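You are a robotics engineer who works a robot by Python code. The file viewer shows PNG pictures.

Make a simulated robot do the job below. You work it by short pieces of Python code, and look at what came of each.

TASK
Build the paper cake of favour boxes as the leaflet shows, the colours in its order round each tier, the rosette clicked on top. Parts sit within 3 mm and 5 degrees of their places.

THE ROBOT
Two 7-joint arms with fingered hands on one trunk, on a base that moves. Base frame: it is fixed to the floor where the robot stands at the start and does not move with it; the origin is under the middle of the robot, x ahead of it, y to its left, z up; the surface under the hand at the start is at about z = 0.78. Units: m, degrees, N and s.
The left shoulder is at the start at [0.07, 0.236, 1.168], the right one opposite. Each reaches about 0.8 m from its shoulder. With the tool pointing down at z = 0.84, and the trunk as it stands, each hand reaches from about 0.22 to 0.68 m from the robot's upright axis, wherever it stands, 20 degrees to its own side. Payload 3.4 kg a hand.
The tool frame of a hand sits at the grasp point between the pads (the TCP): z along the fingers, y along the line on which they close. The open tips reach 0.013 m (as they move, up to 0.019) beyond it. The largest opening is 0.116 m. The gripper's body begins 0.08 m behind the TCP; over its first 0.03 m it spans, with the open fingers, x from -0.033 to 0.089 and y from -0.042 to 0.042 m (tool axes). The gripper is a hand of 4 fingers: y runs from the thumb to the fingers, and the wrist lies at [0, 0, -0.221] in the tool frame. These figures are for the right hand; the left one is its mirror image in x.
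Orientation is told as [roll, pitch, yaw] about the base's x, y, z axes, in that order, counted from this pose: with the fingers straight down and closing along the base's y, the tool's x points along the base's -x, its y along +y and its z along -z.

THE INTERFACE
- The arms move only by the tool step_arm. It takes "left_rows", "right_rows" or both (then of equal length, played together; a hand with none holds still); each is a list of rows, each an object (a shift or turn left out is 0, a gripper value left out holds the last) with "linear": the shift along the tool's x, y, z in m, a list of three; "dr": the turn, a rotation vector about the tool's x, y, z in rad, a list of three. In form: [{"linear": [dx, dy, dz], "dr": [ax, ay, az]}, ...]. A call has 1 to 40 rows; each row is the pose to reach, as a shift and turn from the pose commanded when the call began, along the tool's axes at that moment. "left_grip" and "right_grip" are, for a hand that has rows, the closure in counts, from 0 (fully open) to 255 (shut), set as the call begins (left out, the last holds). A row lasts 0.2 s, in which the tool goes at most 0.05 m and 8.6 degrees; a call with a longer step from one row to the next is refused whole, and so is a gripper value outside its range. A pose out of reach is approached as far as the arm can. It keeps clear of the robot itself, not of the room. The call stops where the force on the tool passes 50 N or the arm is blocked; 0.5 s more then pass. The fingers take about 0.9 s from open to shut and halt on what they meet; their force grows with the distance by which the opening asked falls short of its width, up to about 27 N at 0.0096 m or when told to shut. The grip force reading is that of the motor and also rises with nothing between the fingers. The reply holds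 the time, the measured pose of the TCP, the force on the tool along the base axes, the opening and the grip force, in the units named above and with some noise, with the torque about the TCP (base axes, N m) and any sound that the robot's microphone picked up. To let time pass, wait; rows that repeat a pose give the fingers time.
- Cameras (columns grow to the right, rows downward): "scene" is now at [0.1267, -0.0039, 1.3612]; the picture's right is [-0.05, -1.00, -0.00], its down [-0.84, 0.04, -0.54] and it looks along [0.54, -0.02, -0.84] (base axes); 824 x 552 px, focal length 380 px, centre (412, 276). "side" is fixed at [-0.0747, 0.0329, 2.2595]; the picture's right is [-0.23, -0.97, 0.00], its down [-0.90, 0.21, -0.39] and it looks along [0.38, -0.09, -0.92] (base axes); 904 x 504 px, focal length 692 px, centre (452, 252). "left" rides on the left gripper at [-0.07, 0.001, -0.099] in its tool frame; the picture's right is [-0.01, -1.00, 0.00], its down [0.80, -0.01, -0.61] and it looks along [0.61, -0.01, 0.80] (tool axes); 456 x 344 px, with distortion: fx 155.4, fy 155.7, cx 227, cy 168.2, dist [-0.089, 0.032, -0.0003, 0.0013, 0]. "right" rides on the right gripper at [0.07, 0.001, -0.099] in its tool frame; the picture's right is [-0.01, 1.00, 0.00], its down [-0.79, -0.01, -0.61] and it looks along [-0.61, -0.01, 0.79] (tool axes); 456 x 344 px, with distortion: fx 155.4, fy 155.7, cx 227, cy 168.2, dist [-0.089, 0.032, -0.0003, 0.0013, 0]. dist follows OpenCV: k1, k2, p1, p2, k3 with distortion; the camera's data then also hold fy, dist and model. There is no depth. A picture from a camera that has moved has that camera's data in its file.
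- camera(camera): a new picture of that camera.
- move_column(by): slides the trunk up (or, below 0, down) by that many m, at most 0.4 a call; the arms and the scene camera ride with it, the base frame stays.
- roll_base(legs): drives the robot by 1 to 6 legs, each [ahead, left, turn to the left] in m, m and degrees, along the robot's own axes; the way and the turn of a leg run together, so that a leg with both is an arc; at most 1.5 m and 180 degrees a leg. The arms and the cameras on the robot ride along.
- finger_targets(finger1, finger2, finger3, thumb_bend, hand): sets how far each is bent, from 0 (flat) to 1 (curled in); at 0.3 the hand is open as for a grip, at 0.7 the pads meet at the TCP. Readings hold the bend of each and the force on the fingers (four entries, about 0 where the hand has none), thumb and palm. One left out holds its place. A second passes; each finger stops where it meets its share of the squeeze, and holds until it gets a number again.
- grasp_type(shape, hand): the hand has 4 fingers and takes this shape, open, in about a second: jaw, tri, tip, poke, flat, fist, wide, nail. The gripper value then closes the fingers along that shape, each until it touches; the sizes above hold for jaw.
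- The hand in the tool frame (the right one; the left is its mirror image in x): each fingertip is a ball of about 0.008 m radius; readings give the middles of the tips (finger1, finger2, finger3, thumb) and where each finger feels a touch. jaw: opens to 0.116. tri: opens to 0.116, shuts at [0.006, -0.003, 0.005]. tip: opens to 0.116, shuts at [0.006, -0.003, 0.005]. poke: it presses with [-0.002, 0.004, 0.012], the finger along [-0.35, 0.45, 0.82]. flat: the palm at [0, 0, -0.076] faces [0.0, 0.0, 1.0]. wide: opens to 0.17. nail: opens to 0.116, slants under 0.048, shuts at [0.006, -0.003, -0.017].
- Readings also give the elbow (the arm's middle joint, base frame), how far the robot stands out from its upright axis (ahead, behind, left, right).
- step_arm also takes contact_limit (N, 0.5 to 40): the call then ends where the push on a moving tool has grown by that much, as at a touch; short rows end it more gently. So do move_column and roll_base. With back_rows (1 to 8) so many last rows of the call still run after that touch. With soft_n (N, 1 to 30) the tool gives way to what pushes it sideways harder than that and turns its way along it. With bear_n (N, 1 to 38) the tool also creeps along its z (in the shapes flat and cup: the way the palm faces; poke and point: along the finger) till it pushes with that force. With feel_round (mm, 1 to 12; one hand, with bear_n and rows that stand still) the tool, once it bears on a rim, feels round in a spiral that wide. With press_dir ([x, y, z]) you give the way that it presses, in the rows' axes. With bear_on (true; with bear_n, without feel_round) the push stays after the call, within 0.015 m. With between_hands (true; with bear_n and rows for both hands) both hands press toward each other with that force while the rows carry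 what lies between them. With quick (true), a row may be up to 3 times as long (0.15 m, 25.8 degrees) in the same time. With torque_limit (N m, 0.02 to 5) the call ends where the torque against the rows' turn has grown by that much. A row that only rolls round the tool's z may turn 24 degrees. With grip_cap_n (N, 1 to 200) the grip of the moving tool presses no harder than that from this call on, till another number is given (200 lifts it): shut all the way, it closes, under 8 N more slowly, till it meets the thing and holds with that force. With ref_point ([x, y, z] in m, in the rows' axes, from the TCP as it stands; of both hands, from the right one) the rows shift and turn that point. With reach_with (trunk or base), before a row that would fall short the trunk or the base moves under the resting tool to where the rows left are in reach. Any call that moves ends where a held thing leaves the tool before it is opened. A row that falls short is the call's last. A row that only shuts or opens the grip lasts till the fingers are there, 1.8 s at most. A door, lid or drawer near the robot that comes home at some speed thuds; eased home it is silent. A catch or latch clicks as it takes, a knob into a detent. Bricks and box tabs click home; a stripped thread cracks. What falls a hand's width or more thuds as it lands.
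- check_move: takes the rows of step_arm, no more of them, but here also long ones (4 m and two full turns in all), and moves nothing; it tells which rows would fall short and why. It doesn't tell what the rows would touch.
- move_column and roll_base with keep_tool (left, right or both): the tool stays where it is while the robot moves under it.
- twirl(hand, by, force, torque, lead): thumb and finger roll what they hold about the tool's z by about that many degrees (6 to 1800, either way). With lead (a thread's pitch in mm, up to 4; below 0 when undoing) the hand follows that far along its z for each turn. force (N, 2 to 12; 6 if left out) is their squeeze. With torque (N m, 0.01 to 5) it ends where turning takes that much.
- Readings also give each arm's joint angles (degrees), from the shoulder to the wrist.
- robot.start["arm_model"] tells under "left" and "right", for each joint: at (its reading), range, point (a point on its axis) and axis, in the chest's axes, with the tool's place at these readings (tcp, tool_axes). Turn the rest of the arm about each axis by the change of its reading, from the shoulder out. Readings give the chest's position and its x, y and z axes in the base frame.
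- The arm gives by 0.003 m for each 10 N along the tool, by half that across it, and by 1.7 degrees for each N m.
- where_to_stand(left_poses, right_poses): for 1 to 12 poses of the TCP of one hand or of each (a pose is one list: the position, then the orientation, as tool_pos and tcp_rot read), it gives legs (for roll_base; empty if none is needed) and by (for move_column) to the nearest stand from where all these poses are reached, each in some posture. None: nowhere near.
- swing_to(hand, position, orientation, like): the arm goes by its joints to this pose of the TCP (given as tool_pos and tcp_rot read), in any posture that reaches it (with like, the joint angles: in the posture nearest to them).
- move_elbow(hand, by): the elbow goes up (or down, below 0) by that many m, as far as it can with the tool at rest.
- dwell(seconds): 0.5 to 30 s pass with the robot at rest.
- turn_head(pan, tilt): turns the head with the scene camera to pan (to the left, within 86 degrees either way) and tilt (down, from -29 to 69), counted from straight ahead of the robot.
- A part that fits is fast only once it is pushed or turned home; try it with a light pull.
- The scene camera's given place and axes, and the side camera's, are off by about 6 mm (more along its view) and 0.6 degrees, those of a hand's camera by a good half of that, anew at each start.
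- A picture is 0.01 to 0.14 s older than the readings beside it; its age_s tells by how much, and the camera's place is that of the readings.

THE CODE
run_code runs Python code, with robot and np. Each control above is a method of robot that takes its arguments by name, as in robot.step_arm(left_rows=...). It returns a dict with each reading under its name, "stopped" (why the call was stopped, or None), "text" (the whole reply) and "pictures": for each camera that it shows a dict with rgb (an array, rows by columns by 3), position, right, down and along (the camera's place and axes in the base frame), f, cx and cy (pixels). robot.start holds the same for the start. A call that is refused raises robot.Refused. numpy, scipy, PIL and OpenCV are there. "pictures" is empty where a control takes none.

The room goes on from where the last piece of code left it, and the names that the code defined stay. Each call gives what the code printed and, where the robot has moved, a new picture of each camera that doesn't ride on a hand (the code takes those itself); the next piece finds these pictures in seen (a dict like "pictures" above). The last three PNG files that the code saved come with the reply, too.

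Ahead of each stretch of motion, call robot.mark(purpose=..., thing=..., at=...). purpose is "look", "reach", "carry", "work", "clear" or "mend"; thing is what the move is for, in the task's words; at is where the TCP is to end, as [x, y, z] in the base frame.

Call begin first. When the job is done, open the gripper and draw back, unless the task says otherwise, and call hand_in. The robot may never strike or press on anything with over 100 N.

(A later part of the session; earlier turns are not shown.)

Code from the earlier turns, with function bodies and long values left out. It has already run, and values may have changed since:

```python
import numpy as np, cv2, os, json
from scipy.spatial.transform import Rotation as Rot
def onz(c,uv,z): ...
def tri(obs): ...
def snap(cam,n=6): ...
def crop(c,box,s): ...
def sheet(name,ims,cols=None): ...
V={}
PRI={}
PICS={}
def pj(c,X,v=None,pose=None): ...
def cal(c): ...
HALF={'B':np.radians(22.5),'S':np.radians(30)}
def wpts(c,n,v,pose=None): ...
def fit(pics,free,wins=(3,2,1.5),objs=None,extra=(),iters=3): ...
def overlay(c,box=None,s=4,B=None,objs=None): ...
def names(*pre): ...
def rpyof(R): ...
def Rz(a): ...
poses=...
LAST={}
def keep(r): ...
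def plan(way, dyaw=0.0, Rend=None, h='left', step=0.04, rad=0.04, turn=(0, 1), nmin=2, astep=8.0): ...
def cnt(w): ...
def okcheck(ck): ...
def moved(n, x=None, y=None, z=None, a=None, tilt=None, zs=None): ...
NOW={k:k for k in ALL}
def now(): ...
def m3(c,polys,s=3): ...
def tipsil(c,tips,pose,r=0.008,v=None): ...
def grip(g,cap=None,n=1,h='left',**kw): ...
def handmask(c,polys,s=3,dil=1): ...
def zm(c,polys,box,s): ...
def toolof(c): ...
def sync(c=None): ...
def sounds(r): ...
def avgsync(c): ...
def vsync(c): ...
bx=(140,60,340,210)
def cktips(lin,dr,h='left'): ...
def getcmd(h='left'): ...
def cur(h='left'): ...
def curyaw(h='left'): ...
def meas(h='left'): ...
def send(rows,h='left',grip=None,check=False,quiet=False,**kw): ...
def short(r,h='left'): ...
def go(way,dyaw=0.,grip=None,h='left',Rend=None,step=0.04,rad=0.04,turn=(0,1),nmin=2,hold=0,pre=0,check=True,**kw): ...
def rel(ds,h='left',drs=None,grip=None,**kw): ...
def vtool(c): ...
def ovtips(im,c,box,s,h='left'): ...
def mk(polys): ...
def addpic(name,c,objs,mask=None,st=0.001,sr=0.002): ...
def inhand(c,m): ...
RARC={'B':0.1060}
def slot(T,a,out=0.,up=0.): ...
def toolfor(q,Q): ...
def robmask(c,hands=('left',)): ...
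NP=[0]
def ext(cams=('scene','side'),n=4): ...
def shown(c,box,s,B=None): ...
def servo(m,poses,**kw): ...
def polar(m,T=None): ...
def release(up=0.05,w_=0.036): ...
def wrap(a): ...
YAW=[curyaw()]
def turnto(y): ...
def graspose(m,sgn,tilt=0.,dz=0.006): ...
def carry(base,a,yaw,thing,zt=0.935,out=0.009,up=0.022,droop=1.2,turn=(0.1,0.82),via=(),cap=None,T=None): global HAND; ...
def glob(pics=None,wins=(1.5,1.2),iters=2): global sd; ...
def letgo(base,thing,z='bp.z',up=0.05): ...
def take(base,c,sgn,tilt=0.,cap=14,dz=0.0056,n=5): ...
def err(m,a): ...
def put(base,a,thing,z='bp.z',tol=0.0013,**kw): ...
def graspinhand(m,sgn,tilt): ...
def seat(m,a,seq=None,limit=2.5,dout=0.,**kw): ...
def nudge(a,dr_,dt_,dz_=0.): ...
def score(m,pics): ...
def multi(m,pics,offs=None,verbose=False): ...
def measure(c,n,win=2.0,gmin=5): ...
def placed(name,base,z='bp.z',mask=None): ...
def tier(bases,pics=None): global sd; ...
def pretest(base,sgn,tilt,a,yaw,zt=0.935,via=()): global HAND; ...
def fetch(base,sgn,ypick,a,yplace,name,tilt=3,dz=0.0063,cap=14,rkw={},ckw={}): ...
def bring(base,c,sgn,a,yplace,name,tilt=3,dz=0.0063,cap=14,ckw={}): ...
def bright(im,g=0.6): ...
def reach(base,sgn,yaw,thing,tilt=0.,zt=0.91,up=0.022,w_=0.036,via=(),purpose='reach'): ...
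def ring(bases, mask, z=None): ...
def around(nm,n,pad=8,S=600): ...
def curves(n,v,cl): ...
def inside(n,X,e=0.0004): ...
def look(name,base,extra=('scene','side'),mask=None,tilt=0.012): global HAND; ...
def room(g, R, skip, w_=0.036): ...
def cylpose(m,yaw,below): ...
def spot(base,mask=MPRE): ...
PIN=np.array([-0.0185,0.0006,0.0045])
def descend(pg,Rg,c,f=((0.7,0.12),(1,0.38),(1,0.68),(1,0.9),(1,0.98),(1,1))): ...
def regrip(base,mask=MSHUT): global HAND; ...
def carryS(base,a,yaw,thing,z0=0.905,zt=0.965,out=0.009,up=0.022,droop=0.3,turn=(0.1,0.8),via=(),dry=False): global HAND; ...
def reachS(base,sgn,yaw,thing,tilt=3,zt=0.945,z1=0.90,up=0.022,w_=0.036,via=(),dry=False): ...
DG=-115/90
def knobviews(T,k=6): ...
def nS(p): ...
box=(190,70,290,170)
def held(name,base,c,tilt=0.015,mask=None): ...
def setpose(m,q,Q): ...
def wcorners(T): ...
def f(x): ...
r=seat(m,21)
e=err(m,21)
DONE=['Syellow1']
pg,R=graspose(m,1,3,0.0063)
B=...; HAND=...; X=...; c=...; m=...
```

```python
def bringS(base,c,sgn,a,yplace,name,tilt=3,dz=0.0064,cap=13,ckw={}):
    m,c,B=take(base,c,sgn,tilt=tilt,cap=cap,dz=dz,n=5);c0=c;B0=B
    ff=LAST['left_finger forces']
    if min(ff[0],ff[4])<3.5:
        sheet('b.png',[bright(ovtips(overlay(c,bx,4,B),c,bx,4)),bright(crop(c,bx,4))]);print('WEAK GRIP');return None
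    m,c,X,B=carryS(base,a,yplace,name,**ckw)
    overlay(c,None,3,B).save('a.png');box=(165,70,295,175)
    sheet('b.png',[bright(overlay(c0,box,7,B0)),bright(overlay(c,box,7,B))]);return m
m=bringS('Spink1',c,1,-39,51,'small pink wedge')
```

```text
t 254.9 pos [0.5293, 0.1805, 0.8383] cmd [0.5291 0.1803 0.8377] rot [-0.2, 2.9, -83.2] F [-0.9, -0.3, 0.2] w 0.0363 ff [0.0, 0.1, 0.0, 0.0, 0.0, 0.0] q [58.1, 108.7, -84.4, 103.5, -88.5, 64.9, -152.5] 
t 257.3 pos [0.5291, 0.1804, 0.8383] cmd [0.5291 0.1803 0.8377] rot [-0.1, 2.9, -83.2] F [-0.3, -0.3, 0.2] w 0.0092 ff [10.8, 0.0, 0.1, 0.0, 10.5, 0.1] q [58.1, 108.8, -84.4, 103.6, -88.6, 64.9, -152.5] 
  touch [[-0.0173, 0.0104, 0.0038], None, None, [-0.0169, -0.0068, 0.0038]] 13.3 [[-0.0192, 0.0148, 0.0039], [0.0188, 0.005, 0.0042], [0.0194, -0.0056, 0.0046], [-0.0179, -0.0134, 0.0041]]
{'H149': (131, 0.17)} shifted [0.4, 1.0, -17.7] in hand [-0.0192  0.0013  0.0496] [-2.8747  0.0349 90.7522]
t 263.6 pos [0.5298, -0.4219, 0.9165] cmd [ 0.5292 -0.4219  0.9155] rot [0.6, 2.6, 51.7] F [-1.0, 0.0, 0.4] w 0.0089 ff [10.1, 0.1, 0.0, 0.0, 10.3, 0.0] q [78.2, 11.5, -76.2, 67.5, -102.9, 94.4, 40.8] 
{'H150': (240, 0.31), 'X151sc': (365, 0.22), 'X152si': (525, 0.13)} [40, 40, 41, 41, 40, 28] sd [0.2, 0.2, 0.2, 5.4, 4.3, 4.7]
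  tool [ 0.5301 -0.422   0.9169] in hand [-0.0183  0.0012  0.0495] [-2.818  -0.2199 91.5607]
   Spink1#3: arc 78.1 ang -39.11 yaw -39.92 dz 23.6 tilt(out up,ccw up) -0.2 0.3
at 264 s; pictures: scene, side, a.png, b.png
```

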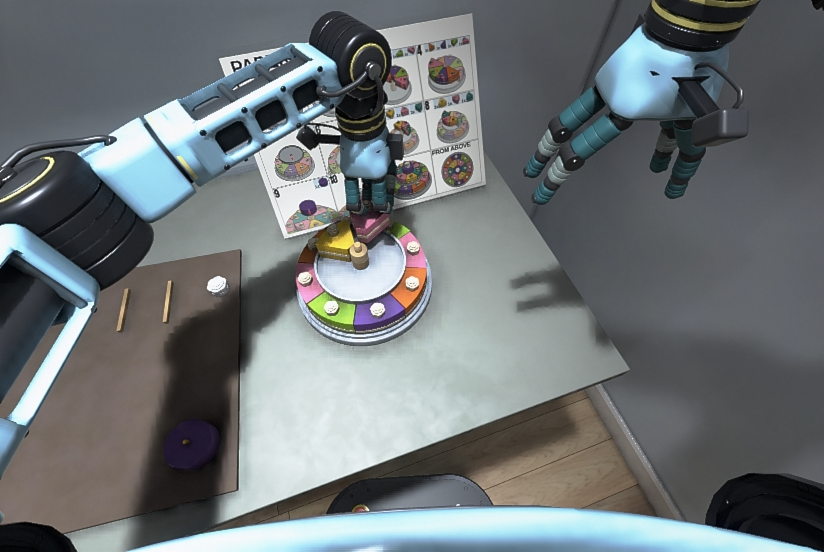

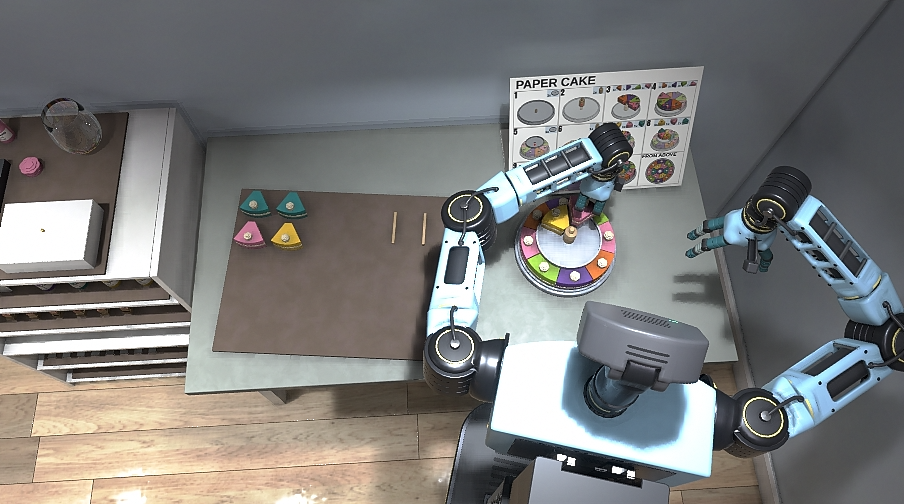

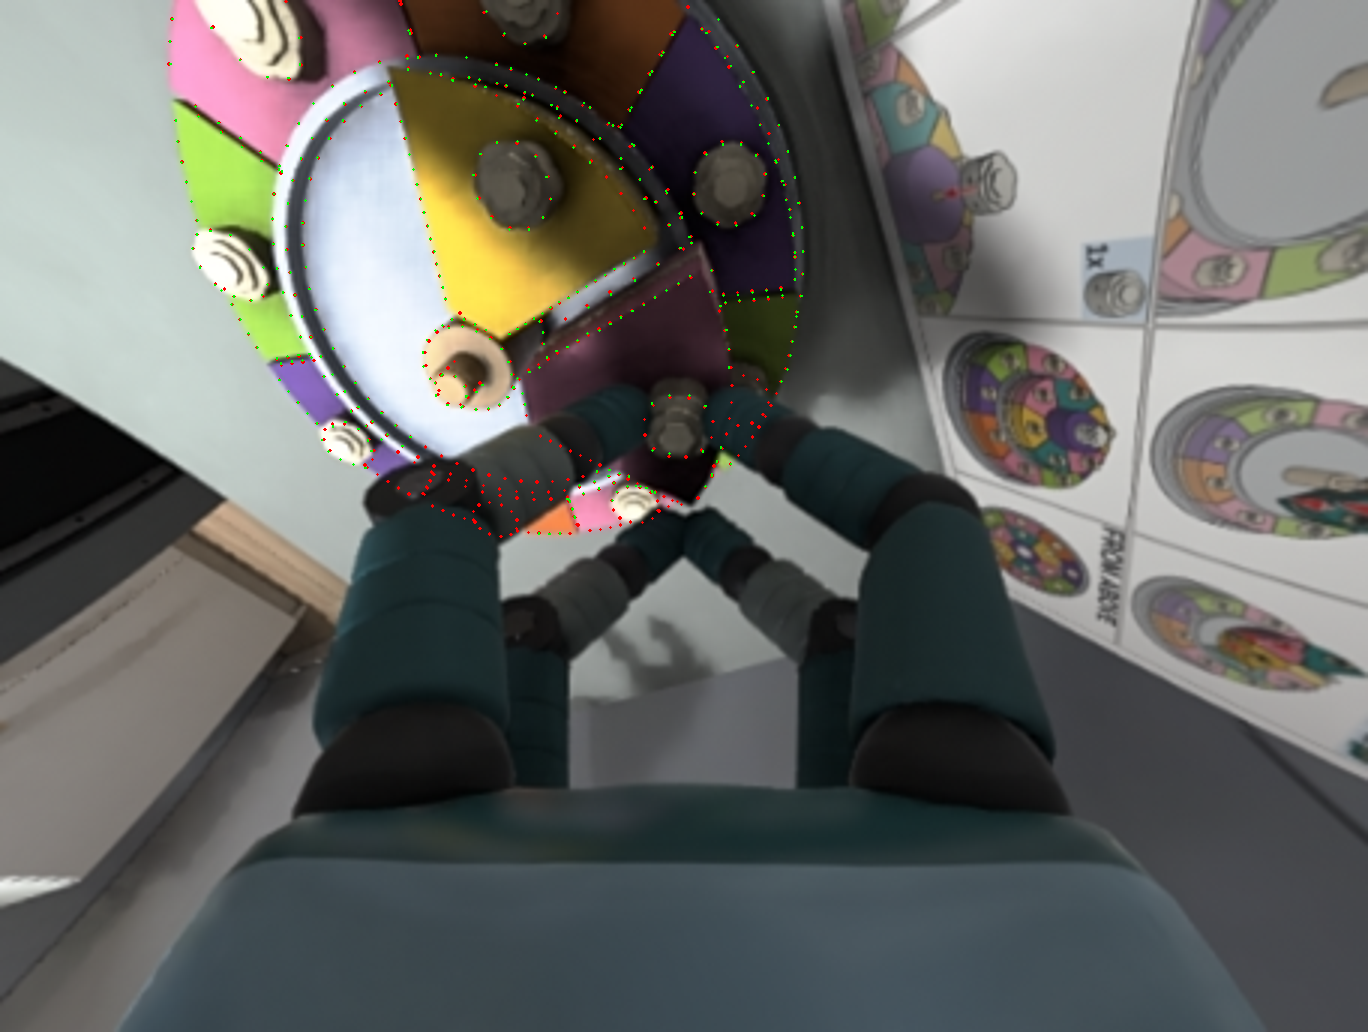

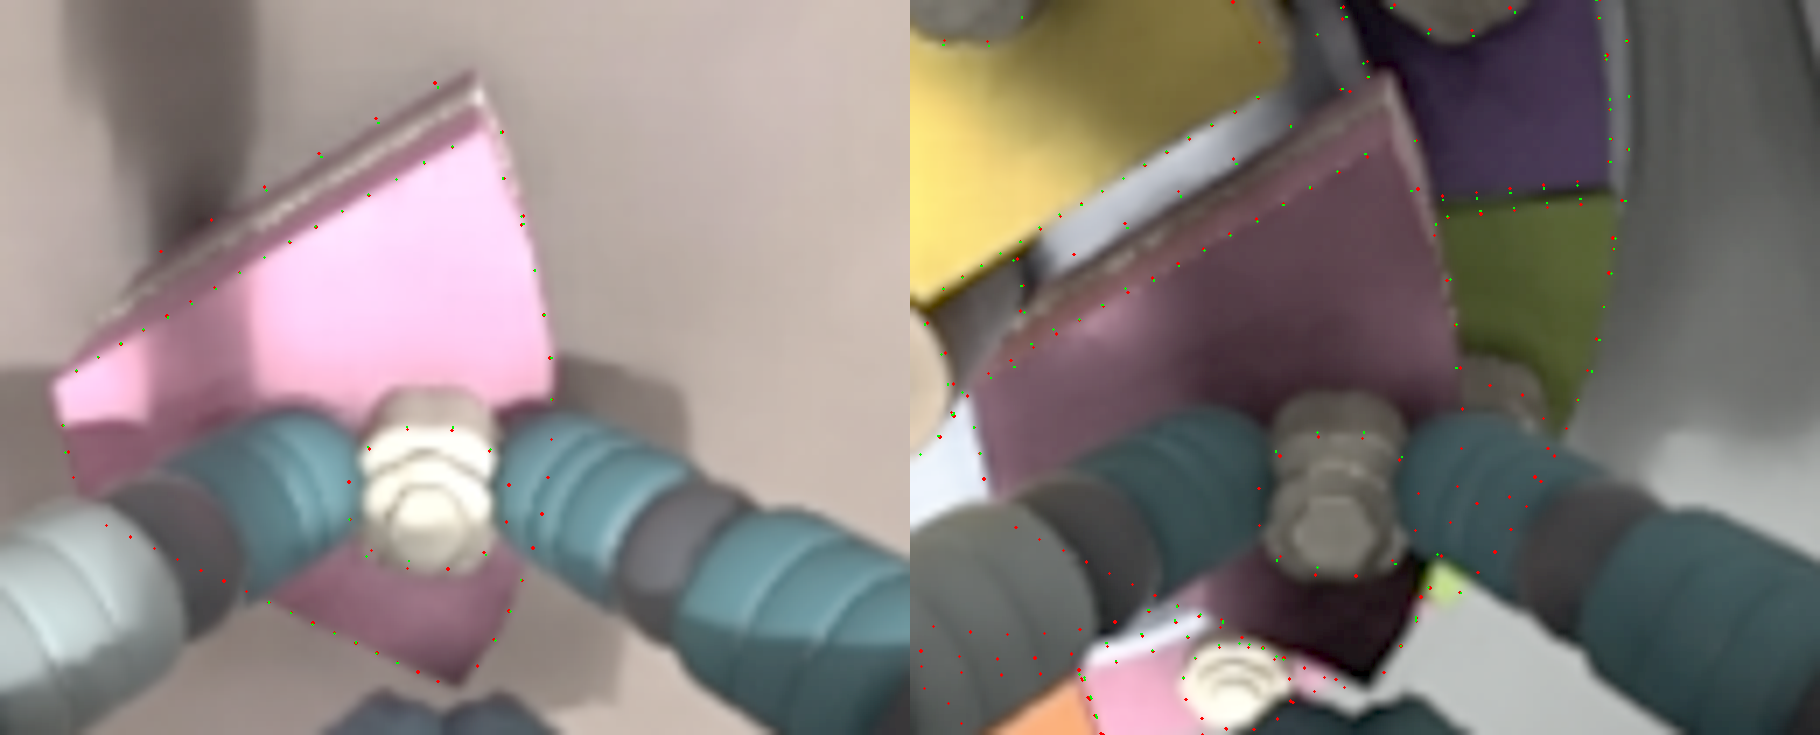

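```python
ok,c,B=put('Spink1',-39,'small pink wedge',z='spf.z')
overlay(c,None,3,B).save('a.png')
```

```text
t 266.4 pos [0.5219, -0.4156, 0.8915] cmd [ 0.522  -0.4157  0.8913] rot [0.1, 2.9, 52.7] F [-0.8, -0.3, 1.5] w 0.0089 ff [12.1, 0.0, 0.0, 0.1, 11.3, 0.0] q [75.5, 13.6, -77.3, 71.1, -104.3, 91.8, 43.3] 
{'H153': (228, 0.47), 'X154sc': (359, 0.26), 'X155si': (510, 0.17)} [48, 47, 49, 36, 49, 31] sd [0.2, 0.2, 0.2, 3.8, 4.5, 4.7]
  tool [ 0.5227 -0.416   0.8924] in hand [-0.0181  0.0014  0.0494] [-2.6552  0.0815 91.0202]
   Spink1#4: arc 68.6 ang -39.27 yaw -38.21 dz -0.8 tilt(out up,ccw up) 0.0 0.1
  err mm [ 0.0506 -0.338  -0.8291] (np.float64(0.7858348477758739), np.float64(0.14281762661136294))
t 269.1 pos [0.523, -0.4152, 0.941] cmd [ 0.522  -0.4157  0.9413] rot [0.1, 2.9, 52.7] F [-0.2, 0.2, -0.3] w 0.0354 ff [0.1, 0.1, 0.0, 0.0, 0.0, 0.0] q [79.8, 13.7, -74.9, 72.2, -101.4, 96.7, 44.2] 
{'H156': (303, 0.29), 'X157sc': (395, 0.25), 'X158si': (548, 0.14)}
Spink1#5: arc 68.1 ang -38.95 yaw -37.32 dz -0.1 tilt(out up,ccw up) 0.0 0.0
at 269 s; pictures: scene, side, a.png
```

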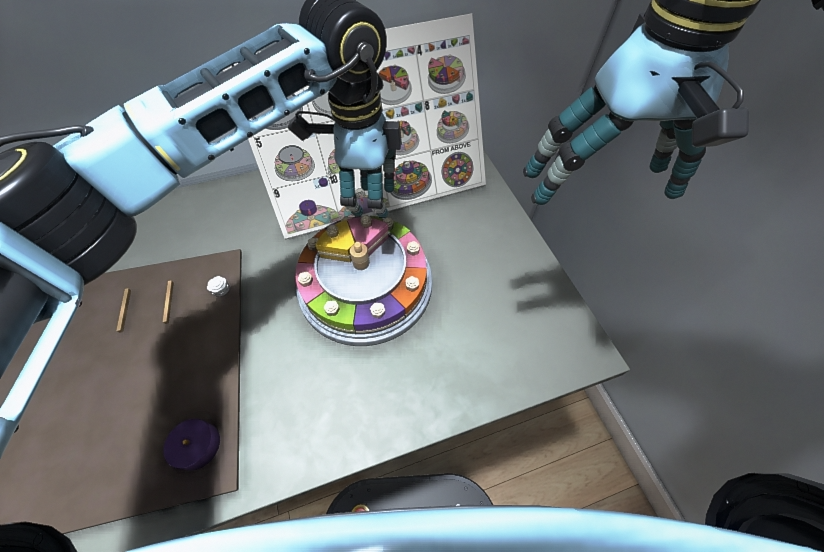

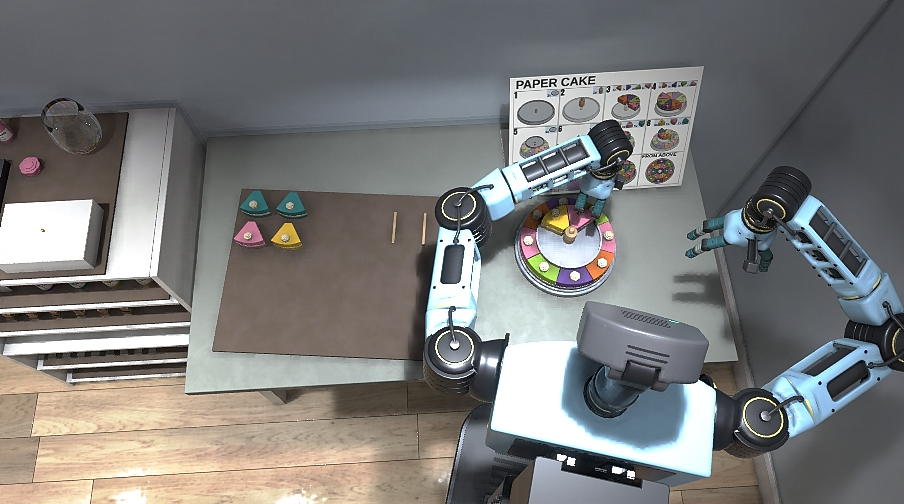

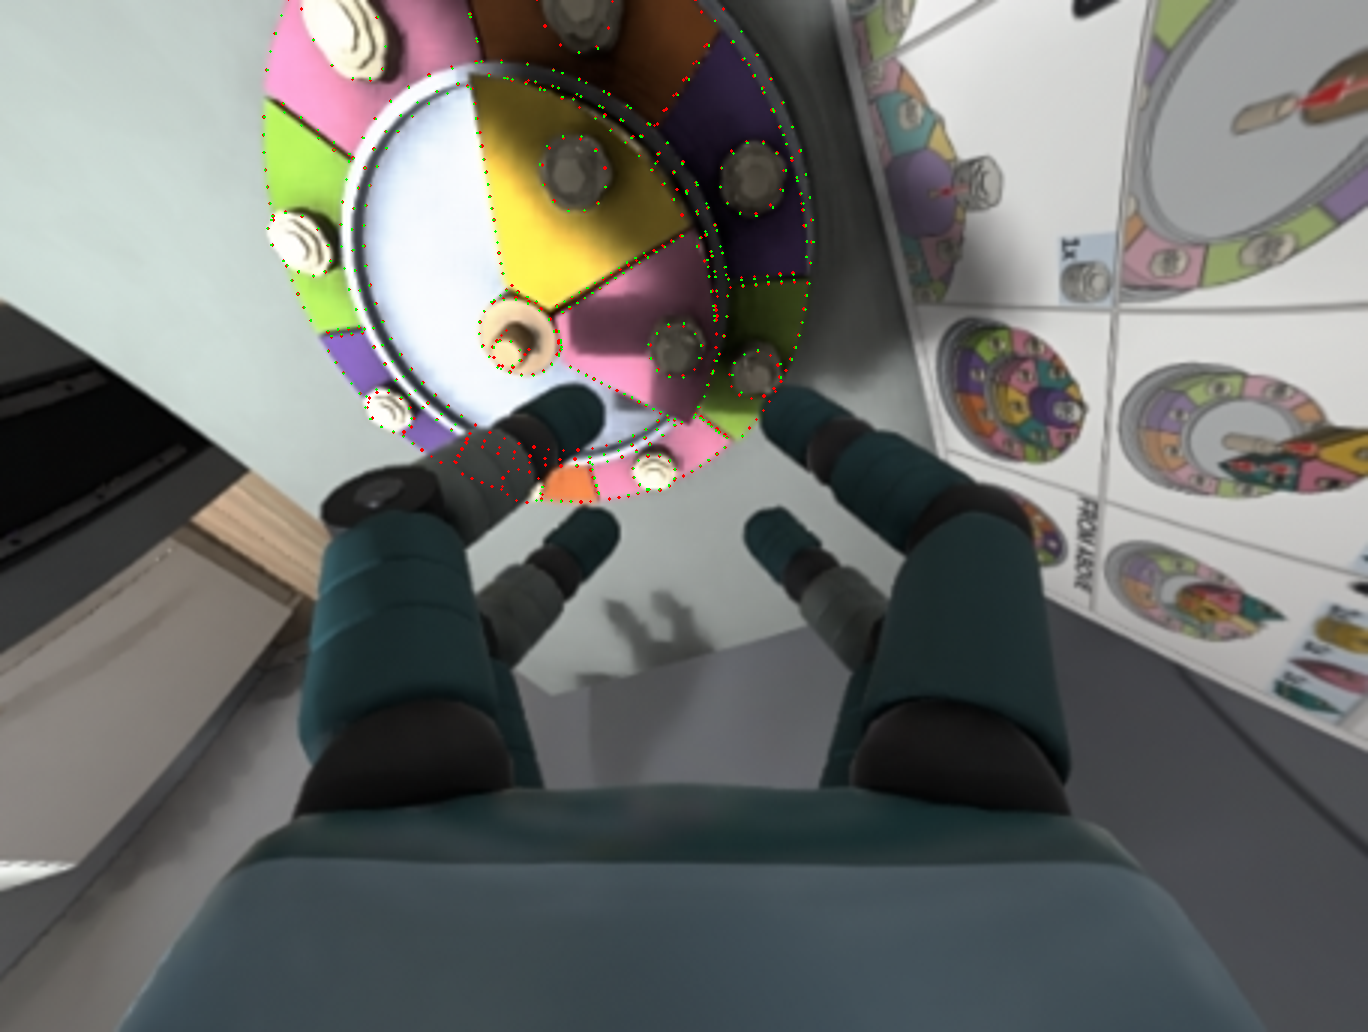

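```python
DONE=['Syellow1','Spink1']
cc=cal(PICS['X148si']) if 'X148si' in PICS else None
cs_=cal(PICS[[p for p in PICS if p.endswith('sc')][-1]]);cd_=cal(PICS[[p for p in PICS if p.endswith('si')][-1]])
E1=onz(cs_,np.array([629,371.]),0.785);E2=onz(cd_,np.array([186,392.]),0.785);E3=onz(cd_,np.array([736,360.]),0.785);print(E1,E2,E3)
t=(E2-E1)[:2];t/=np.linalg.norm(t);n=np.array([t[1],-t[0]]);print(n,np.degrees(np.arctan2(n[1],n[0])))
for P in [(0,0),(0.032,-0.216),(0.063,-0.116),(0.05,-0.10),(0.06,-0.09)]: print(P,(E1[:2]-P)@n)
def tp(p,R): return [float(x) for x in p]+[float(x) for x in rpyof(R)]
poses=[]
for b,a in [('Steal1',-99),('Syellow2',-159),('Spink2',141),('Steal2',81)]:
    pg,R=graspose(NOW[b],DG,3,0.0064);HAND=graspinhand(NOW[b],DG,3);pt,Rt=toolfor(*slot('S',a,0.013,0.07))
    for S in [(0.253,0.04)]:
        sh=np.array([*S,1.165]);print(b,np.linalg.norm(pg-R[:,2]*0.221-sh),np.linalg.norm(pt-Rt[:,2]*0.221-sh))
    poses+=[tp(pg,R),tp(pt,Rt)]
r=robot.where_to_stand(left_poses=poses);print(r['text'][:600])
```

```text
[[ 0.151  -0.6563  0.785 ]] [[0.3505 0.5139 0.785 ]] [[ 0.1531 -0.6557  0.785 ]]
Traceback (most recent call last):
  File "code96", line 6, in <module>
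    t=(E2-E1)[:2];t/=np.linalg.norm(t);n=np.array([t[1],-t[0]]);print(n,np.degrees(np.arctan2(n[1],n[0])))
                                                   ~^^^
IndexError: index 1 is out of bounds for axis 0 with size 1
at 269 s; pictures: none, as the robot has not moved
```

```python
E1=E1.ravel();E2=E2.ravel()
t=(E2-E1)[:2];t/=np.linalg.norm(t);n=np.array([t[1],-t[0]]);print(n,np.degrees(np.arctan2(n[1],n[0])))
for P in [(0,0),(0.032,-0.216),(0.063,-0.116),(0.05,-0.10),(0.06,-0.09)]: print(P,(E1[:2]-P)@n)
def tp(p,R): return [float(x) for x in p]+[float(x) for x in rpyof(R)]
poses=[]
for b,a in [('Steal1',-99),('Syellow2',-159),('Spink2',141),('Steal2',81)]:
    pg,R=graspose(NOW[b],DG,3,0.0064);HAND=graspinhand(NOW[b],DG,3);pt,Rt=toolfor(*slot('S',a,0.013,0.07))
    for S in [(0.253,0.04)]:
        sh=np.array([*S,1.165]);print(b,np.linalg.norm(pg-R[:,2]*0.221-sh),np.linalg.norm(pt-Rt[:,2]*0.221-sh))
    poses+=[tp(pg,R),tp(pt,Rt)]
r=robot.where_to_stand(left_poses=poses);print(r['text'][:600])
print(LAST['robot x, y, heading'],LAST['stands out'])
cs=snap('scene',2);crop(cs,(200,400,620,552),4).save('a.png')
cd=snap('side',2);crop(cd,(380,280,780,504),4).save('b.png')
```

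```text
[ 0.9858 -0.168 ] -9.673151881309346
(0, 0) 0.2591159259196414
(0.032, -0.216) 0.191276957909347
(0.063, -0.116) 0.17752045342678938
(0.05, -0.1) 0.1930240630507224
(0.06, -0.09) 0.1848465146428964
Steal1 0.5060200107610804 0.5312484030944951
Syellow2 0.4470263426596255 0.4716579284457625
Spink2 0.5083308347499068 0.4089471397594202
Steal2 0.5609687830457084 0.41446108272523796
legs: [[0.0, 0.15, 0.0], [0.0, 0.0, -30.0]]
by: 0.0
[0.0323, -0.216, -25.0] [0.597, 0.263, 0.345, 0.517]
at 269 s; pictures: scene, side, a.png, b.png
```

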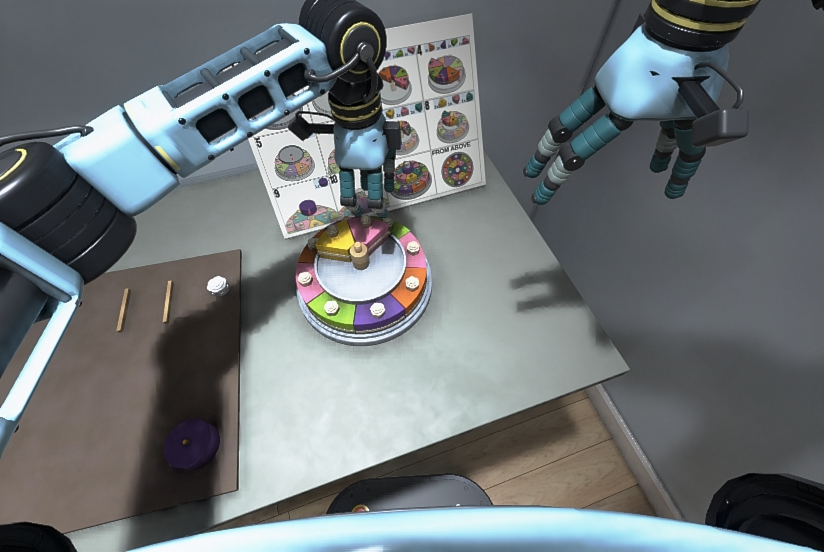

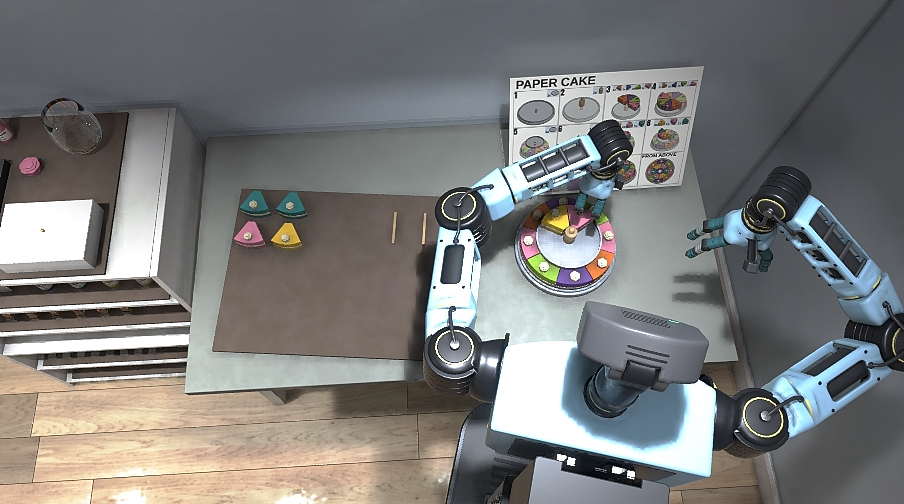

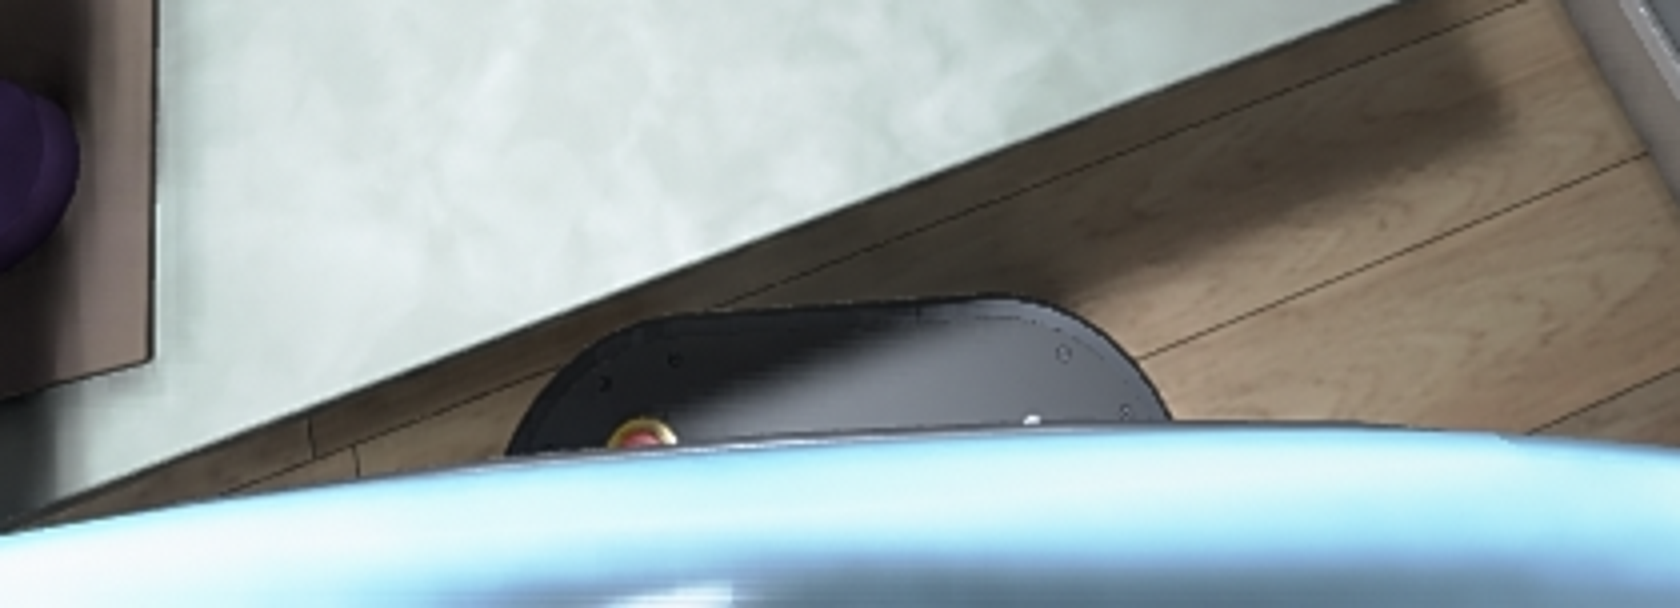

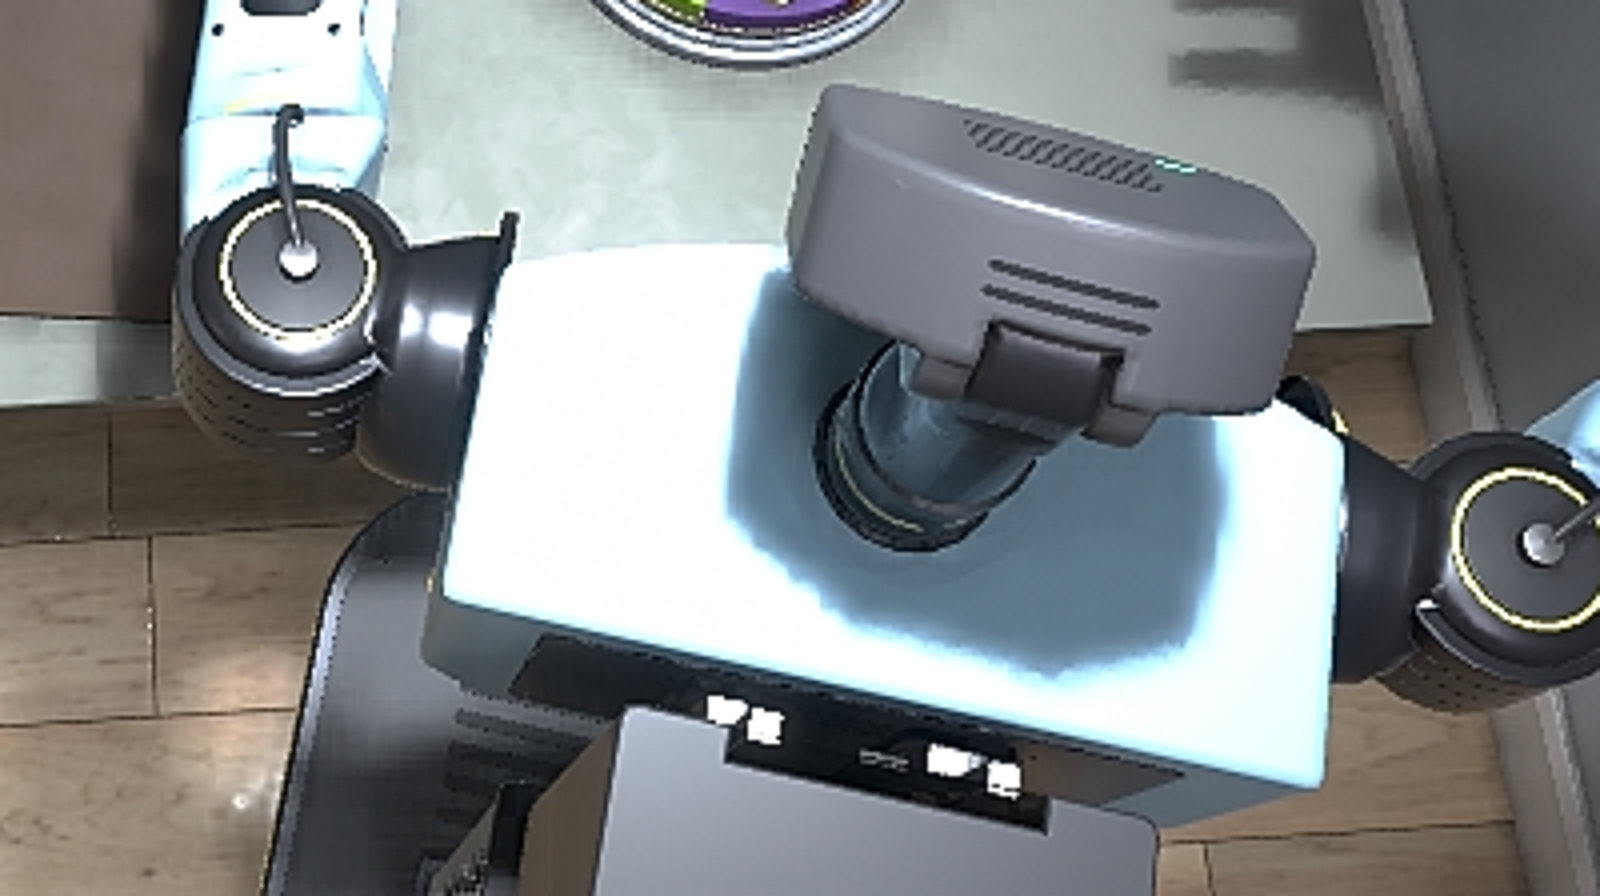

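```python
pg,R=graspose(NOW['Steal1'],DG,3,0.0064)
robot.mark(purpose='reach',thing='small teal wedge',at=[float(x) for x in pg])
r=robot.roll_base(legs=[[-0.032,0.120,-13]]);keep(r);print(r['stopped'],r['t'],r['robot x, y, heading'],r['left_tool_pos'],r['left_tcp_rot'],sounds(r))
print(getcmd());YAW[0]=curyaw()
def wholetest(base,sgn,ypick,a,yplace,tilt=3):
    global HAND
    m=NOW[base];pg,Rg=graspose(m,sgn,tilt,0.0064);H=graspinhand(m,sgn,tilt);HAND=H
    pt,Rt=toolfor(*slot('S',a,0.013,0.07));pf,Rf=toolfor(*slot('S',a));p0,R0_=cur()
    y1=ypick+wrap(rpyof(Rg)[2]-ypick);y2=yplace+wrap(rpyof(Rt)[2]-yplace);y0=YAW[0]+wrap(curyaw()-YAW[0]);L=[]
    def seg(pa,pb,ya,yb,n): return [(pa+(pb-pa)*k/n,Rz((yb-ya)*k/n+ya-y1)@Rg) for k in range(1,n+1)]
    up=pg+[0,0,0.07]
    L=seg(p0,up,y0,y1,10)+[(pg,Rg),(up,Rg)]+seg(up,pt,y1,y2,14)+[(pf,Rf)]
    rows=[{'linear':[float(x) for x in R0_.T@(p-p0)],'dr':[float(x) for x in Rot.from_matrix(R0_.T@R).as_rotvec()]} for p,R in L]
    ck=robot.check_move(left_rows=rows);print(base,ck['text'][:700]);return okcheck(ck)
print(wholetest('Steal1',DG,50,-99,146));print(wholetest('Steal2',DG,50,81,-34))
```

```text
None 270.8 [0.0659, -0.0958, -38.2] [0.5007, -0.4011, 0.941] [0.0, 2.9, 39.6] []
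(array([ 0.5004, -0.403 ,  0.942 ]), array([-0.    ,  2.9422, 39.5903]))
Steal1 every row is in reach
left fingertips at the last pose, as now bent (base frame): [[0.465, -0.444, 0.887], [0.497, -0.464, 0.889], [0.526, -0.421, 0.889], [0.495, -0.4, 0.887]]
True
Steal2 every row is in reach
left fingertips at the last pose, as now bent (base frame): [[0.512, -0.292, 0.887], [0.48, -0.271, 0.889], [0.451, -0.314, 0.889], [0.482, -0.335, 0.887]]
True
at 271 s; pictures: scene, side
```

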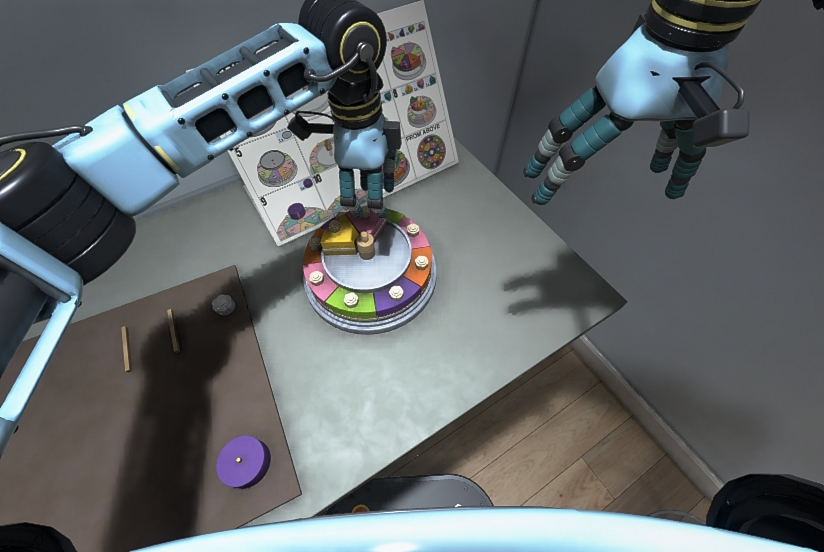

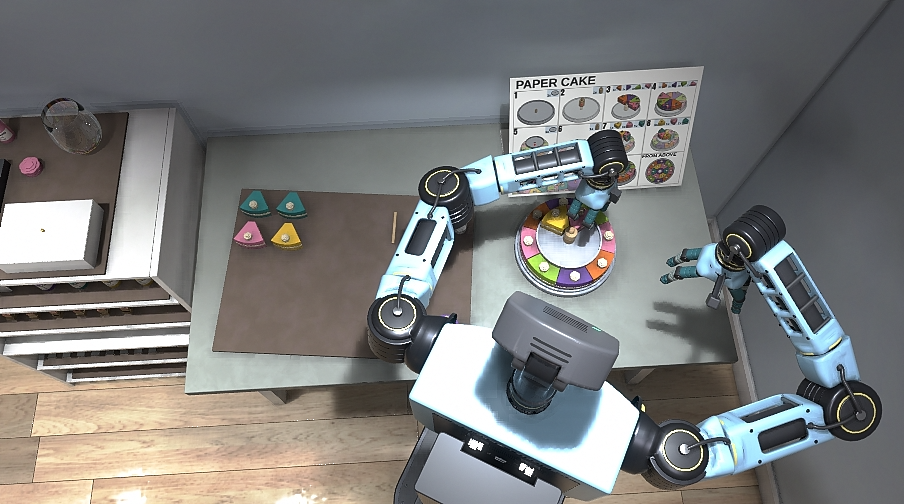

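```python
cs_=cal(PICS['X148si' if False else [p for p in PICS if p.endswith('sc')][-3]]);print([p for p in PICS if p.endswith('sc')][-3:])
cs_=cal(PICS['X147sc']);cd_=cal(PICS['X148si'])
LF=[tri([(cs_,np.array(a,float)),(cd_,np.array(b,float))]) for a,b in [((286,236),(508.5,196.5)),((220,55),(510,78)),((472,11),(703,66)),((486,183),(681,186))]]
print(LF)
```

```text
['X151sc', 'X154sc', 'X157sc']
[(array([ 0.6527, -0.2771,  0.7801]), [array([-0.1,  0.2]), array([ 0.1, -0.1])]), (array([ 0.7998, -0.2983,  1.0426]), [array([-0.2,  0.2]), array([ 0.2, -0.1])]), (array([ 0.7374, -0.7124,  1.0424]), [array([-0.,  0.]), array([0., 0.])]), (array([ 0.5851, -0.6887,  0.7847]), [array([ 0.3, -0. ]), array([-0.3, -0.1])])]
at 271 s; pictures: none, as the robot has not moved
```

```python
def fetchS(base,sgn,ypick,a,yplace,name,tilt=3,rkw={}):
    global HAND
    m=NOW[base];pg,R=graspose(m,sgn,tilt,0.0063);print('room',room(pg+R@PIN,R,[m]))
    if not reachS(base,sgn,ypick,'',tilt=tilt,dry=True,**rkw): return None,None
    m,c,B=reachS(base,sgn,ypick,name,tilt=tilt,**rkw)
    overlay(c,None,3,B).save('a.png')
    X,B2=tier(DONE);sheet('b.png',[around(X[0],NOW['sp'],12,900),around(X[1],NOW['sp'],12,900)])
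    HAND=graspinhand(NOW[base],sgn,tilt);print(carryS(base,a,yplace,'',dry=True));return m,c
m,c=fetchS('Steal1',DG,50,-99,146,'small teal wedge',rkw={'zt':0.95})
```

```text
room 0.012
18 every row is in reach
t 275.6 pos [0.7044, 0.2174, 0.8601] cmd [0.7041 0.2173 0.8607] rot [0.0, 3.0, 49.1] F [-0.1, 0.5, 0.3] w 0.0354 ff [0.0, 0.1, 0.0, 0.0, 0.0, 0.0] q [56.8, 100.7, -79.1, 78.2, -76.5, 71.2, -27.3] 
{'H159': (130, 0.13)} points on it 59 moved by [0.1, -0.2, -0.3] tool-cmd [ 1.3928  0.4868 -0.1947]
   Syellow1#7: arc 68.0 ang 23.44 yaw 21.54 dz -0.1 tilt(out up,ccw up) 0.0 0.0
   Spink1#6: arc 68.2 ang -39.10 yaw -37.22 dz -0.1 tilt(out up,ccw up) 0.0 0.0
22 every row is in reach
True
at 276 s; pictures: scene, side, a.png, b.png
```

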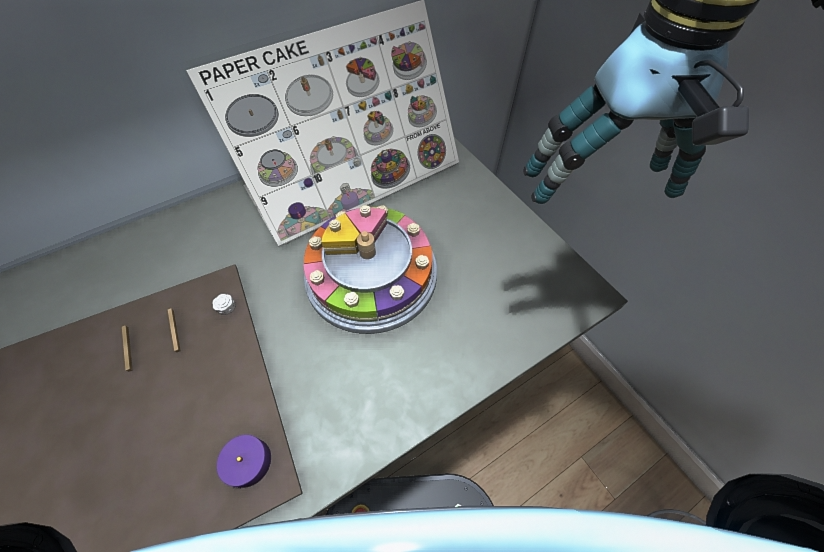

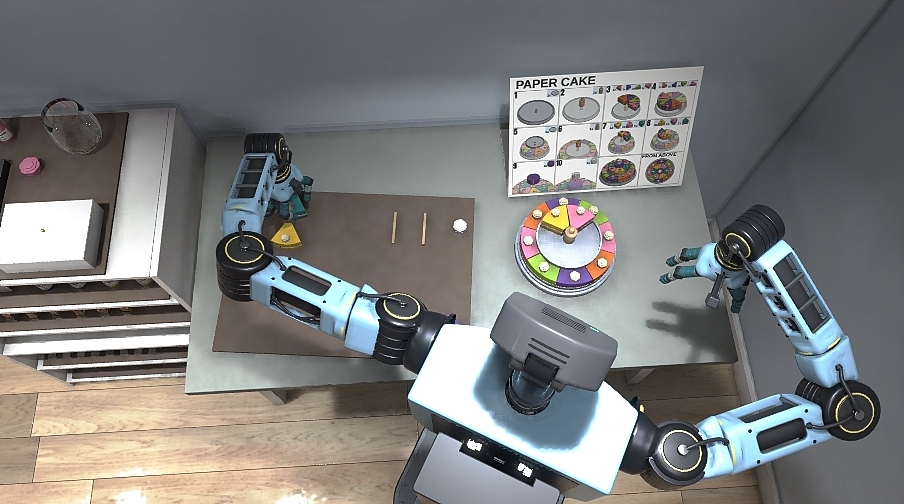

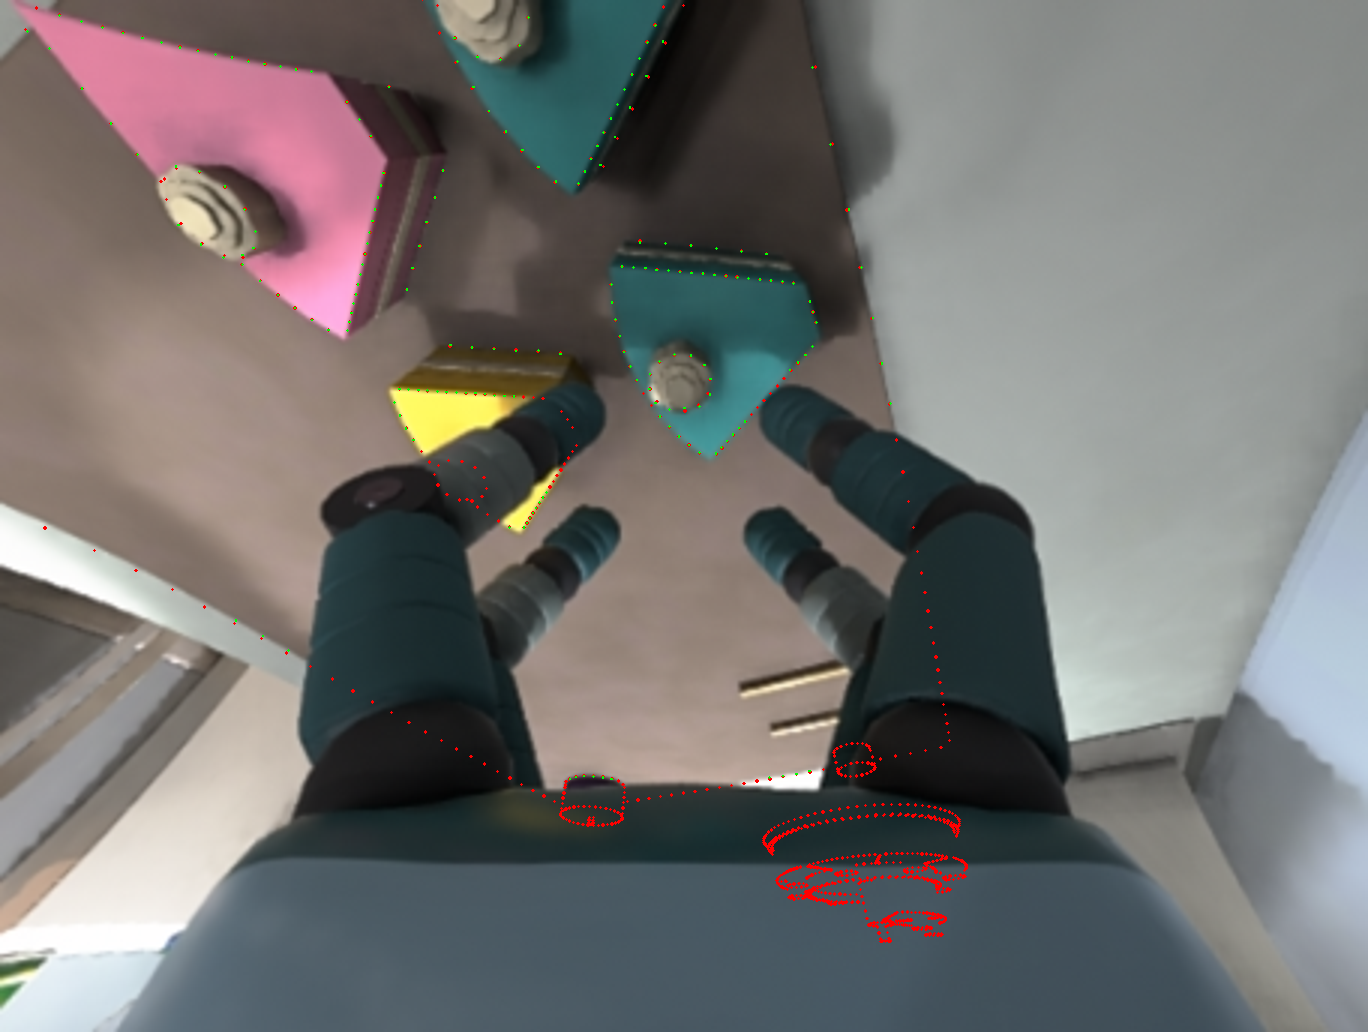

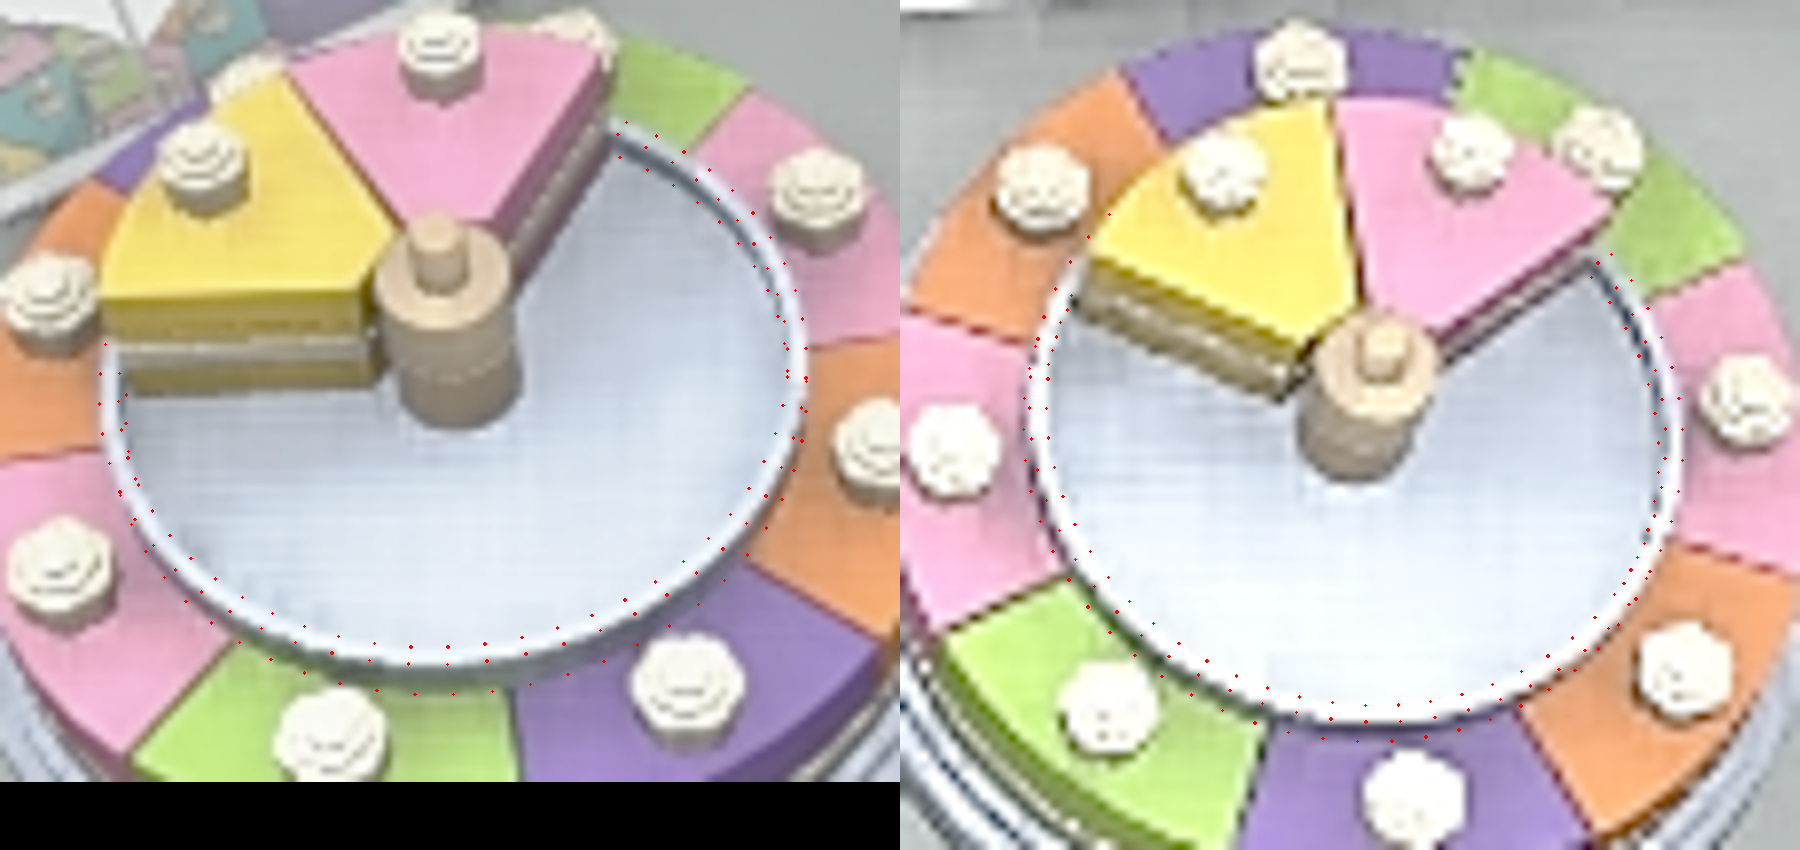

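```python
cT=c
X=[p for p in PICS if p.startswith('X')][-2:];print(X)
def aroundm(nm,ns,pad=8,S=600,g=0.7):
    c=PICS[nm];u=np.vstack([pj(c,wpts(c,n,V)[0]) for n in ns]);x0,y0=np.maximum(u.min(0)-pad,0).astype(int);x1,y1=np.minimum(u.max(0)+pad,c['rgb'].shape[1::-1]).astype(int)
    s=S/max(x1-x0,y1-y0);return bright(overlay(c,(x0,y0,x1,y1),s,objs=ns),g)
ns=[NOW[b] for b in DONE]
sheet('a.png',[aroundm(X[0],ns,6,950),aroundm(X[1],ns,6,950)])
PICS['H156']['objs']=now()
sheet('b.png',[aroundm('H156',ns,6,950,0.5),aroundm('H156',['Syellow1#6','Spink1#5'],6,950,0.5)])
print(HALF,wcorners('S'))
```

```text
['X160sc', 'X161si']
{'B': np.float64(0.39269908169872414), 'S': np.float64(0.5235987755982988)} [[ 0.0043 -0.0338  0.0358]
 [-0.0403 -0.008   0.0358]
 [-0.0403  0.008   0.0358]
 [ 0.0043  0.0338  0.0358]
 [ 0.0043 -0.0338  0.    ]
 [-0.0403 -0.008   0.    ]
 [-0.0403  0.008   0.    ]
 [ 0.0043  0.0338  0.    ]]
at 276 s; pictures: a.png, b.png
```

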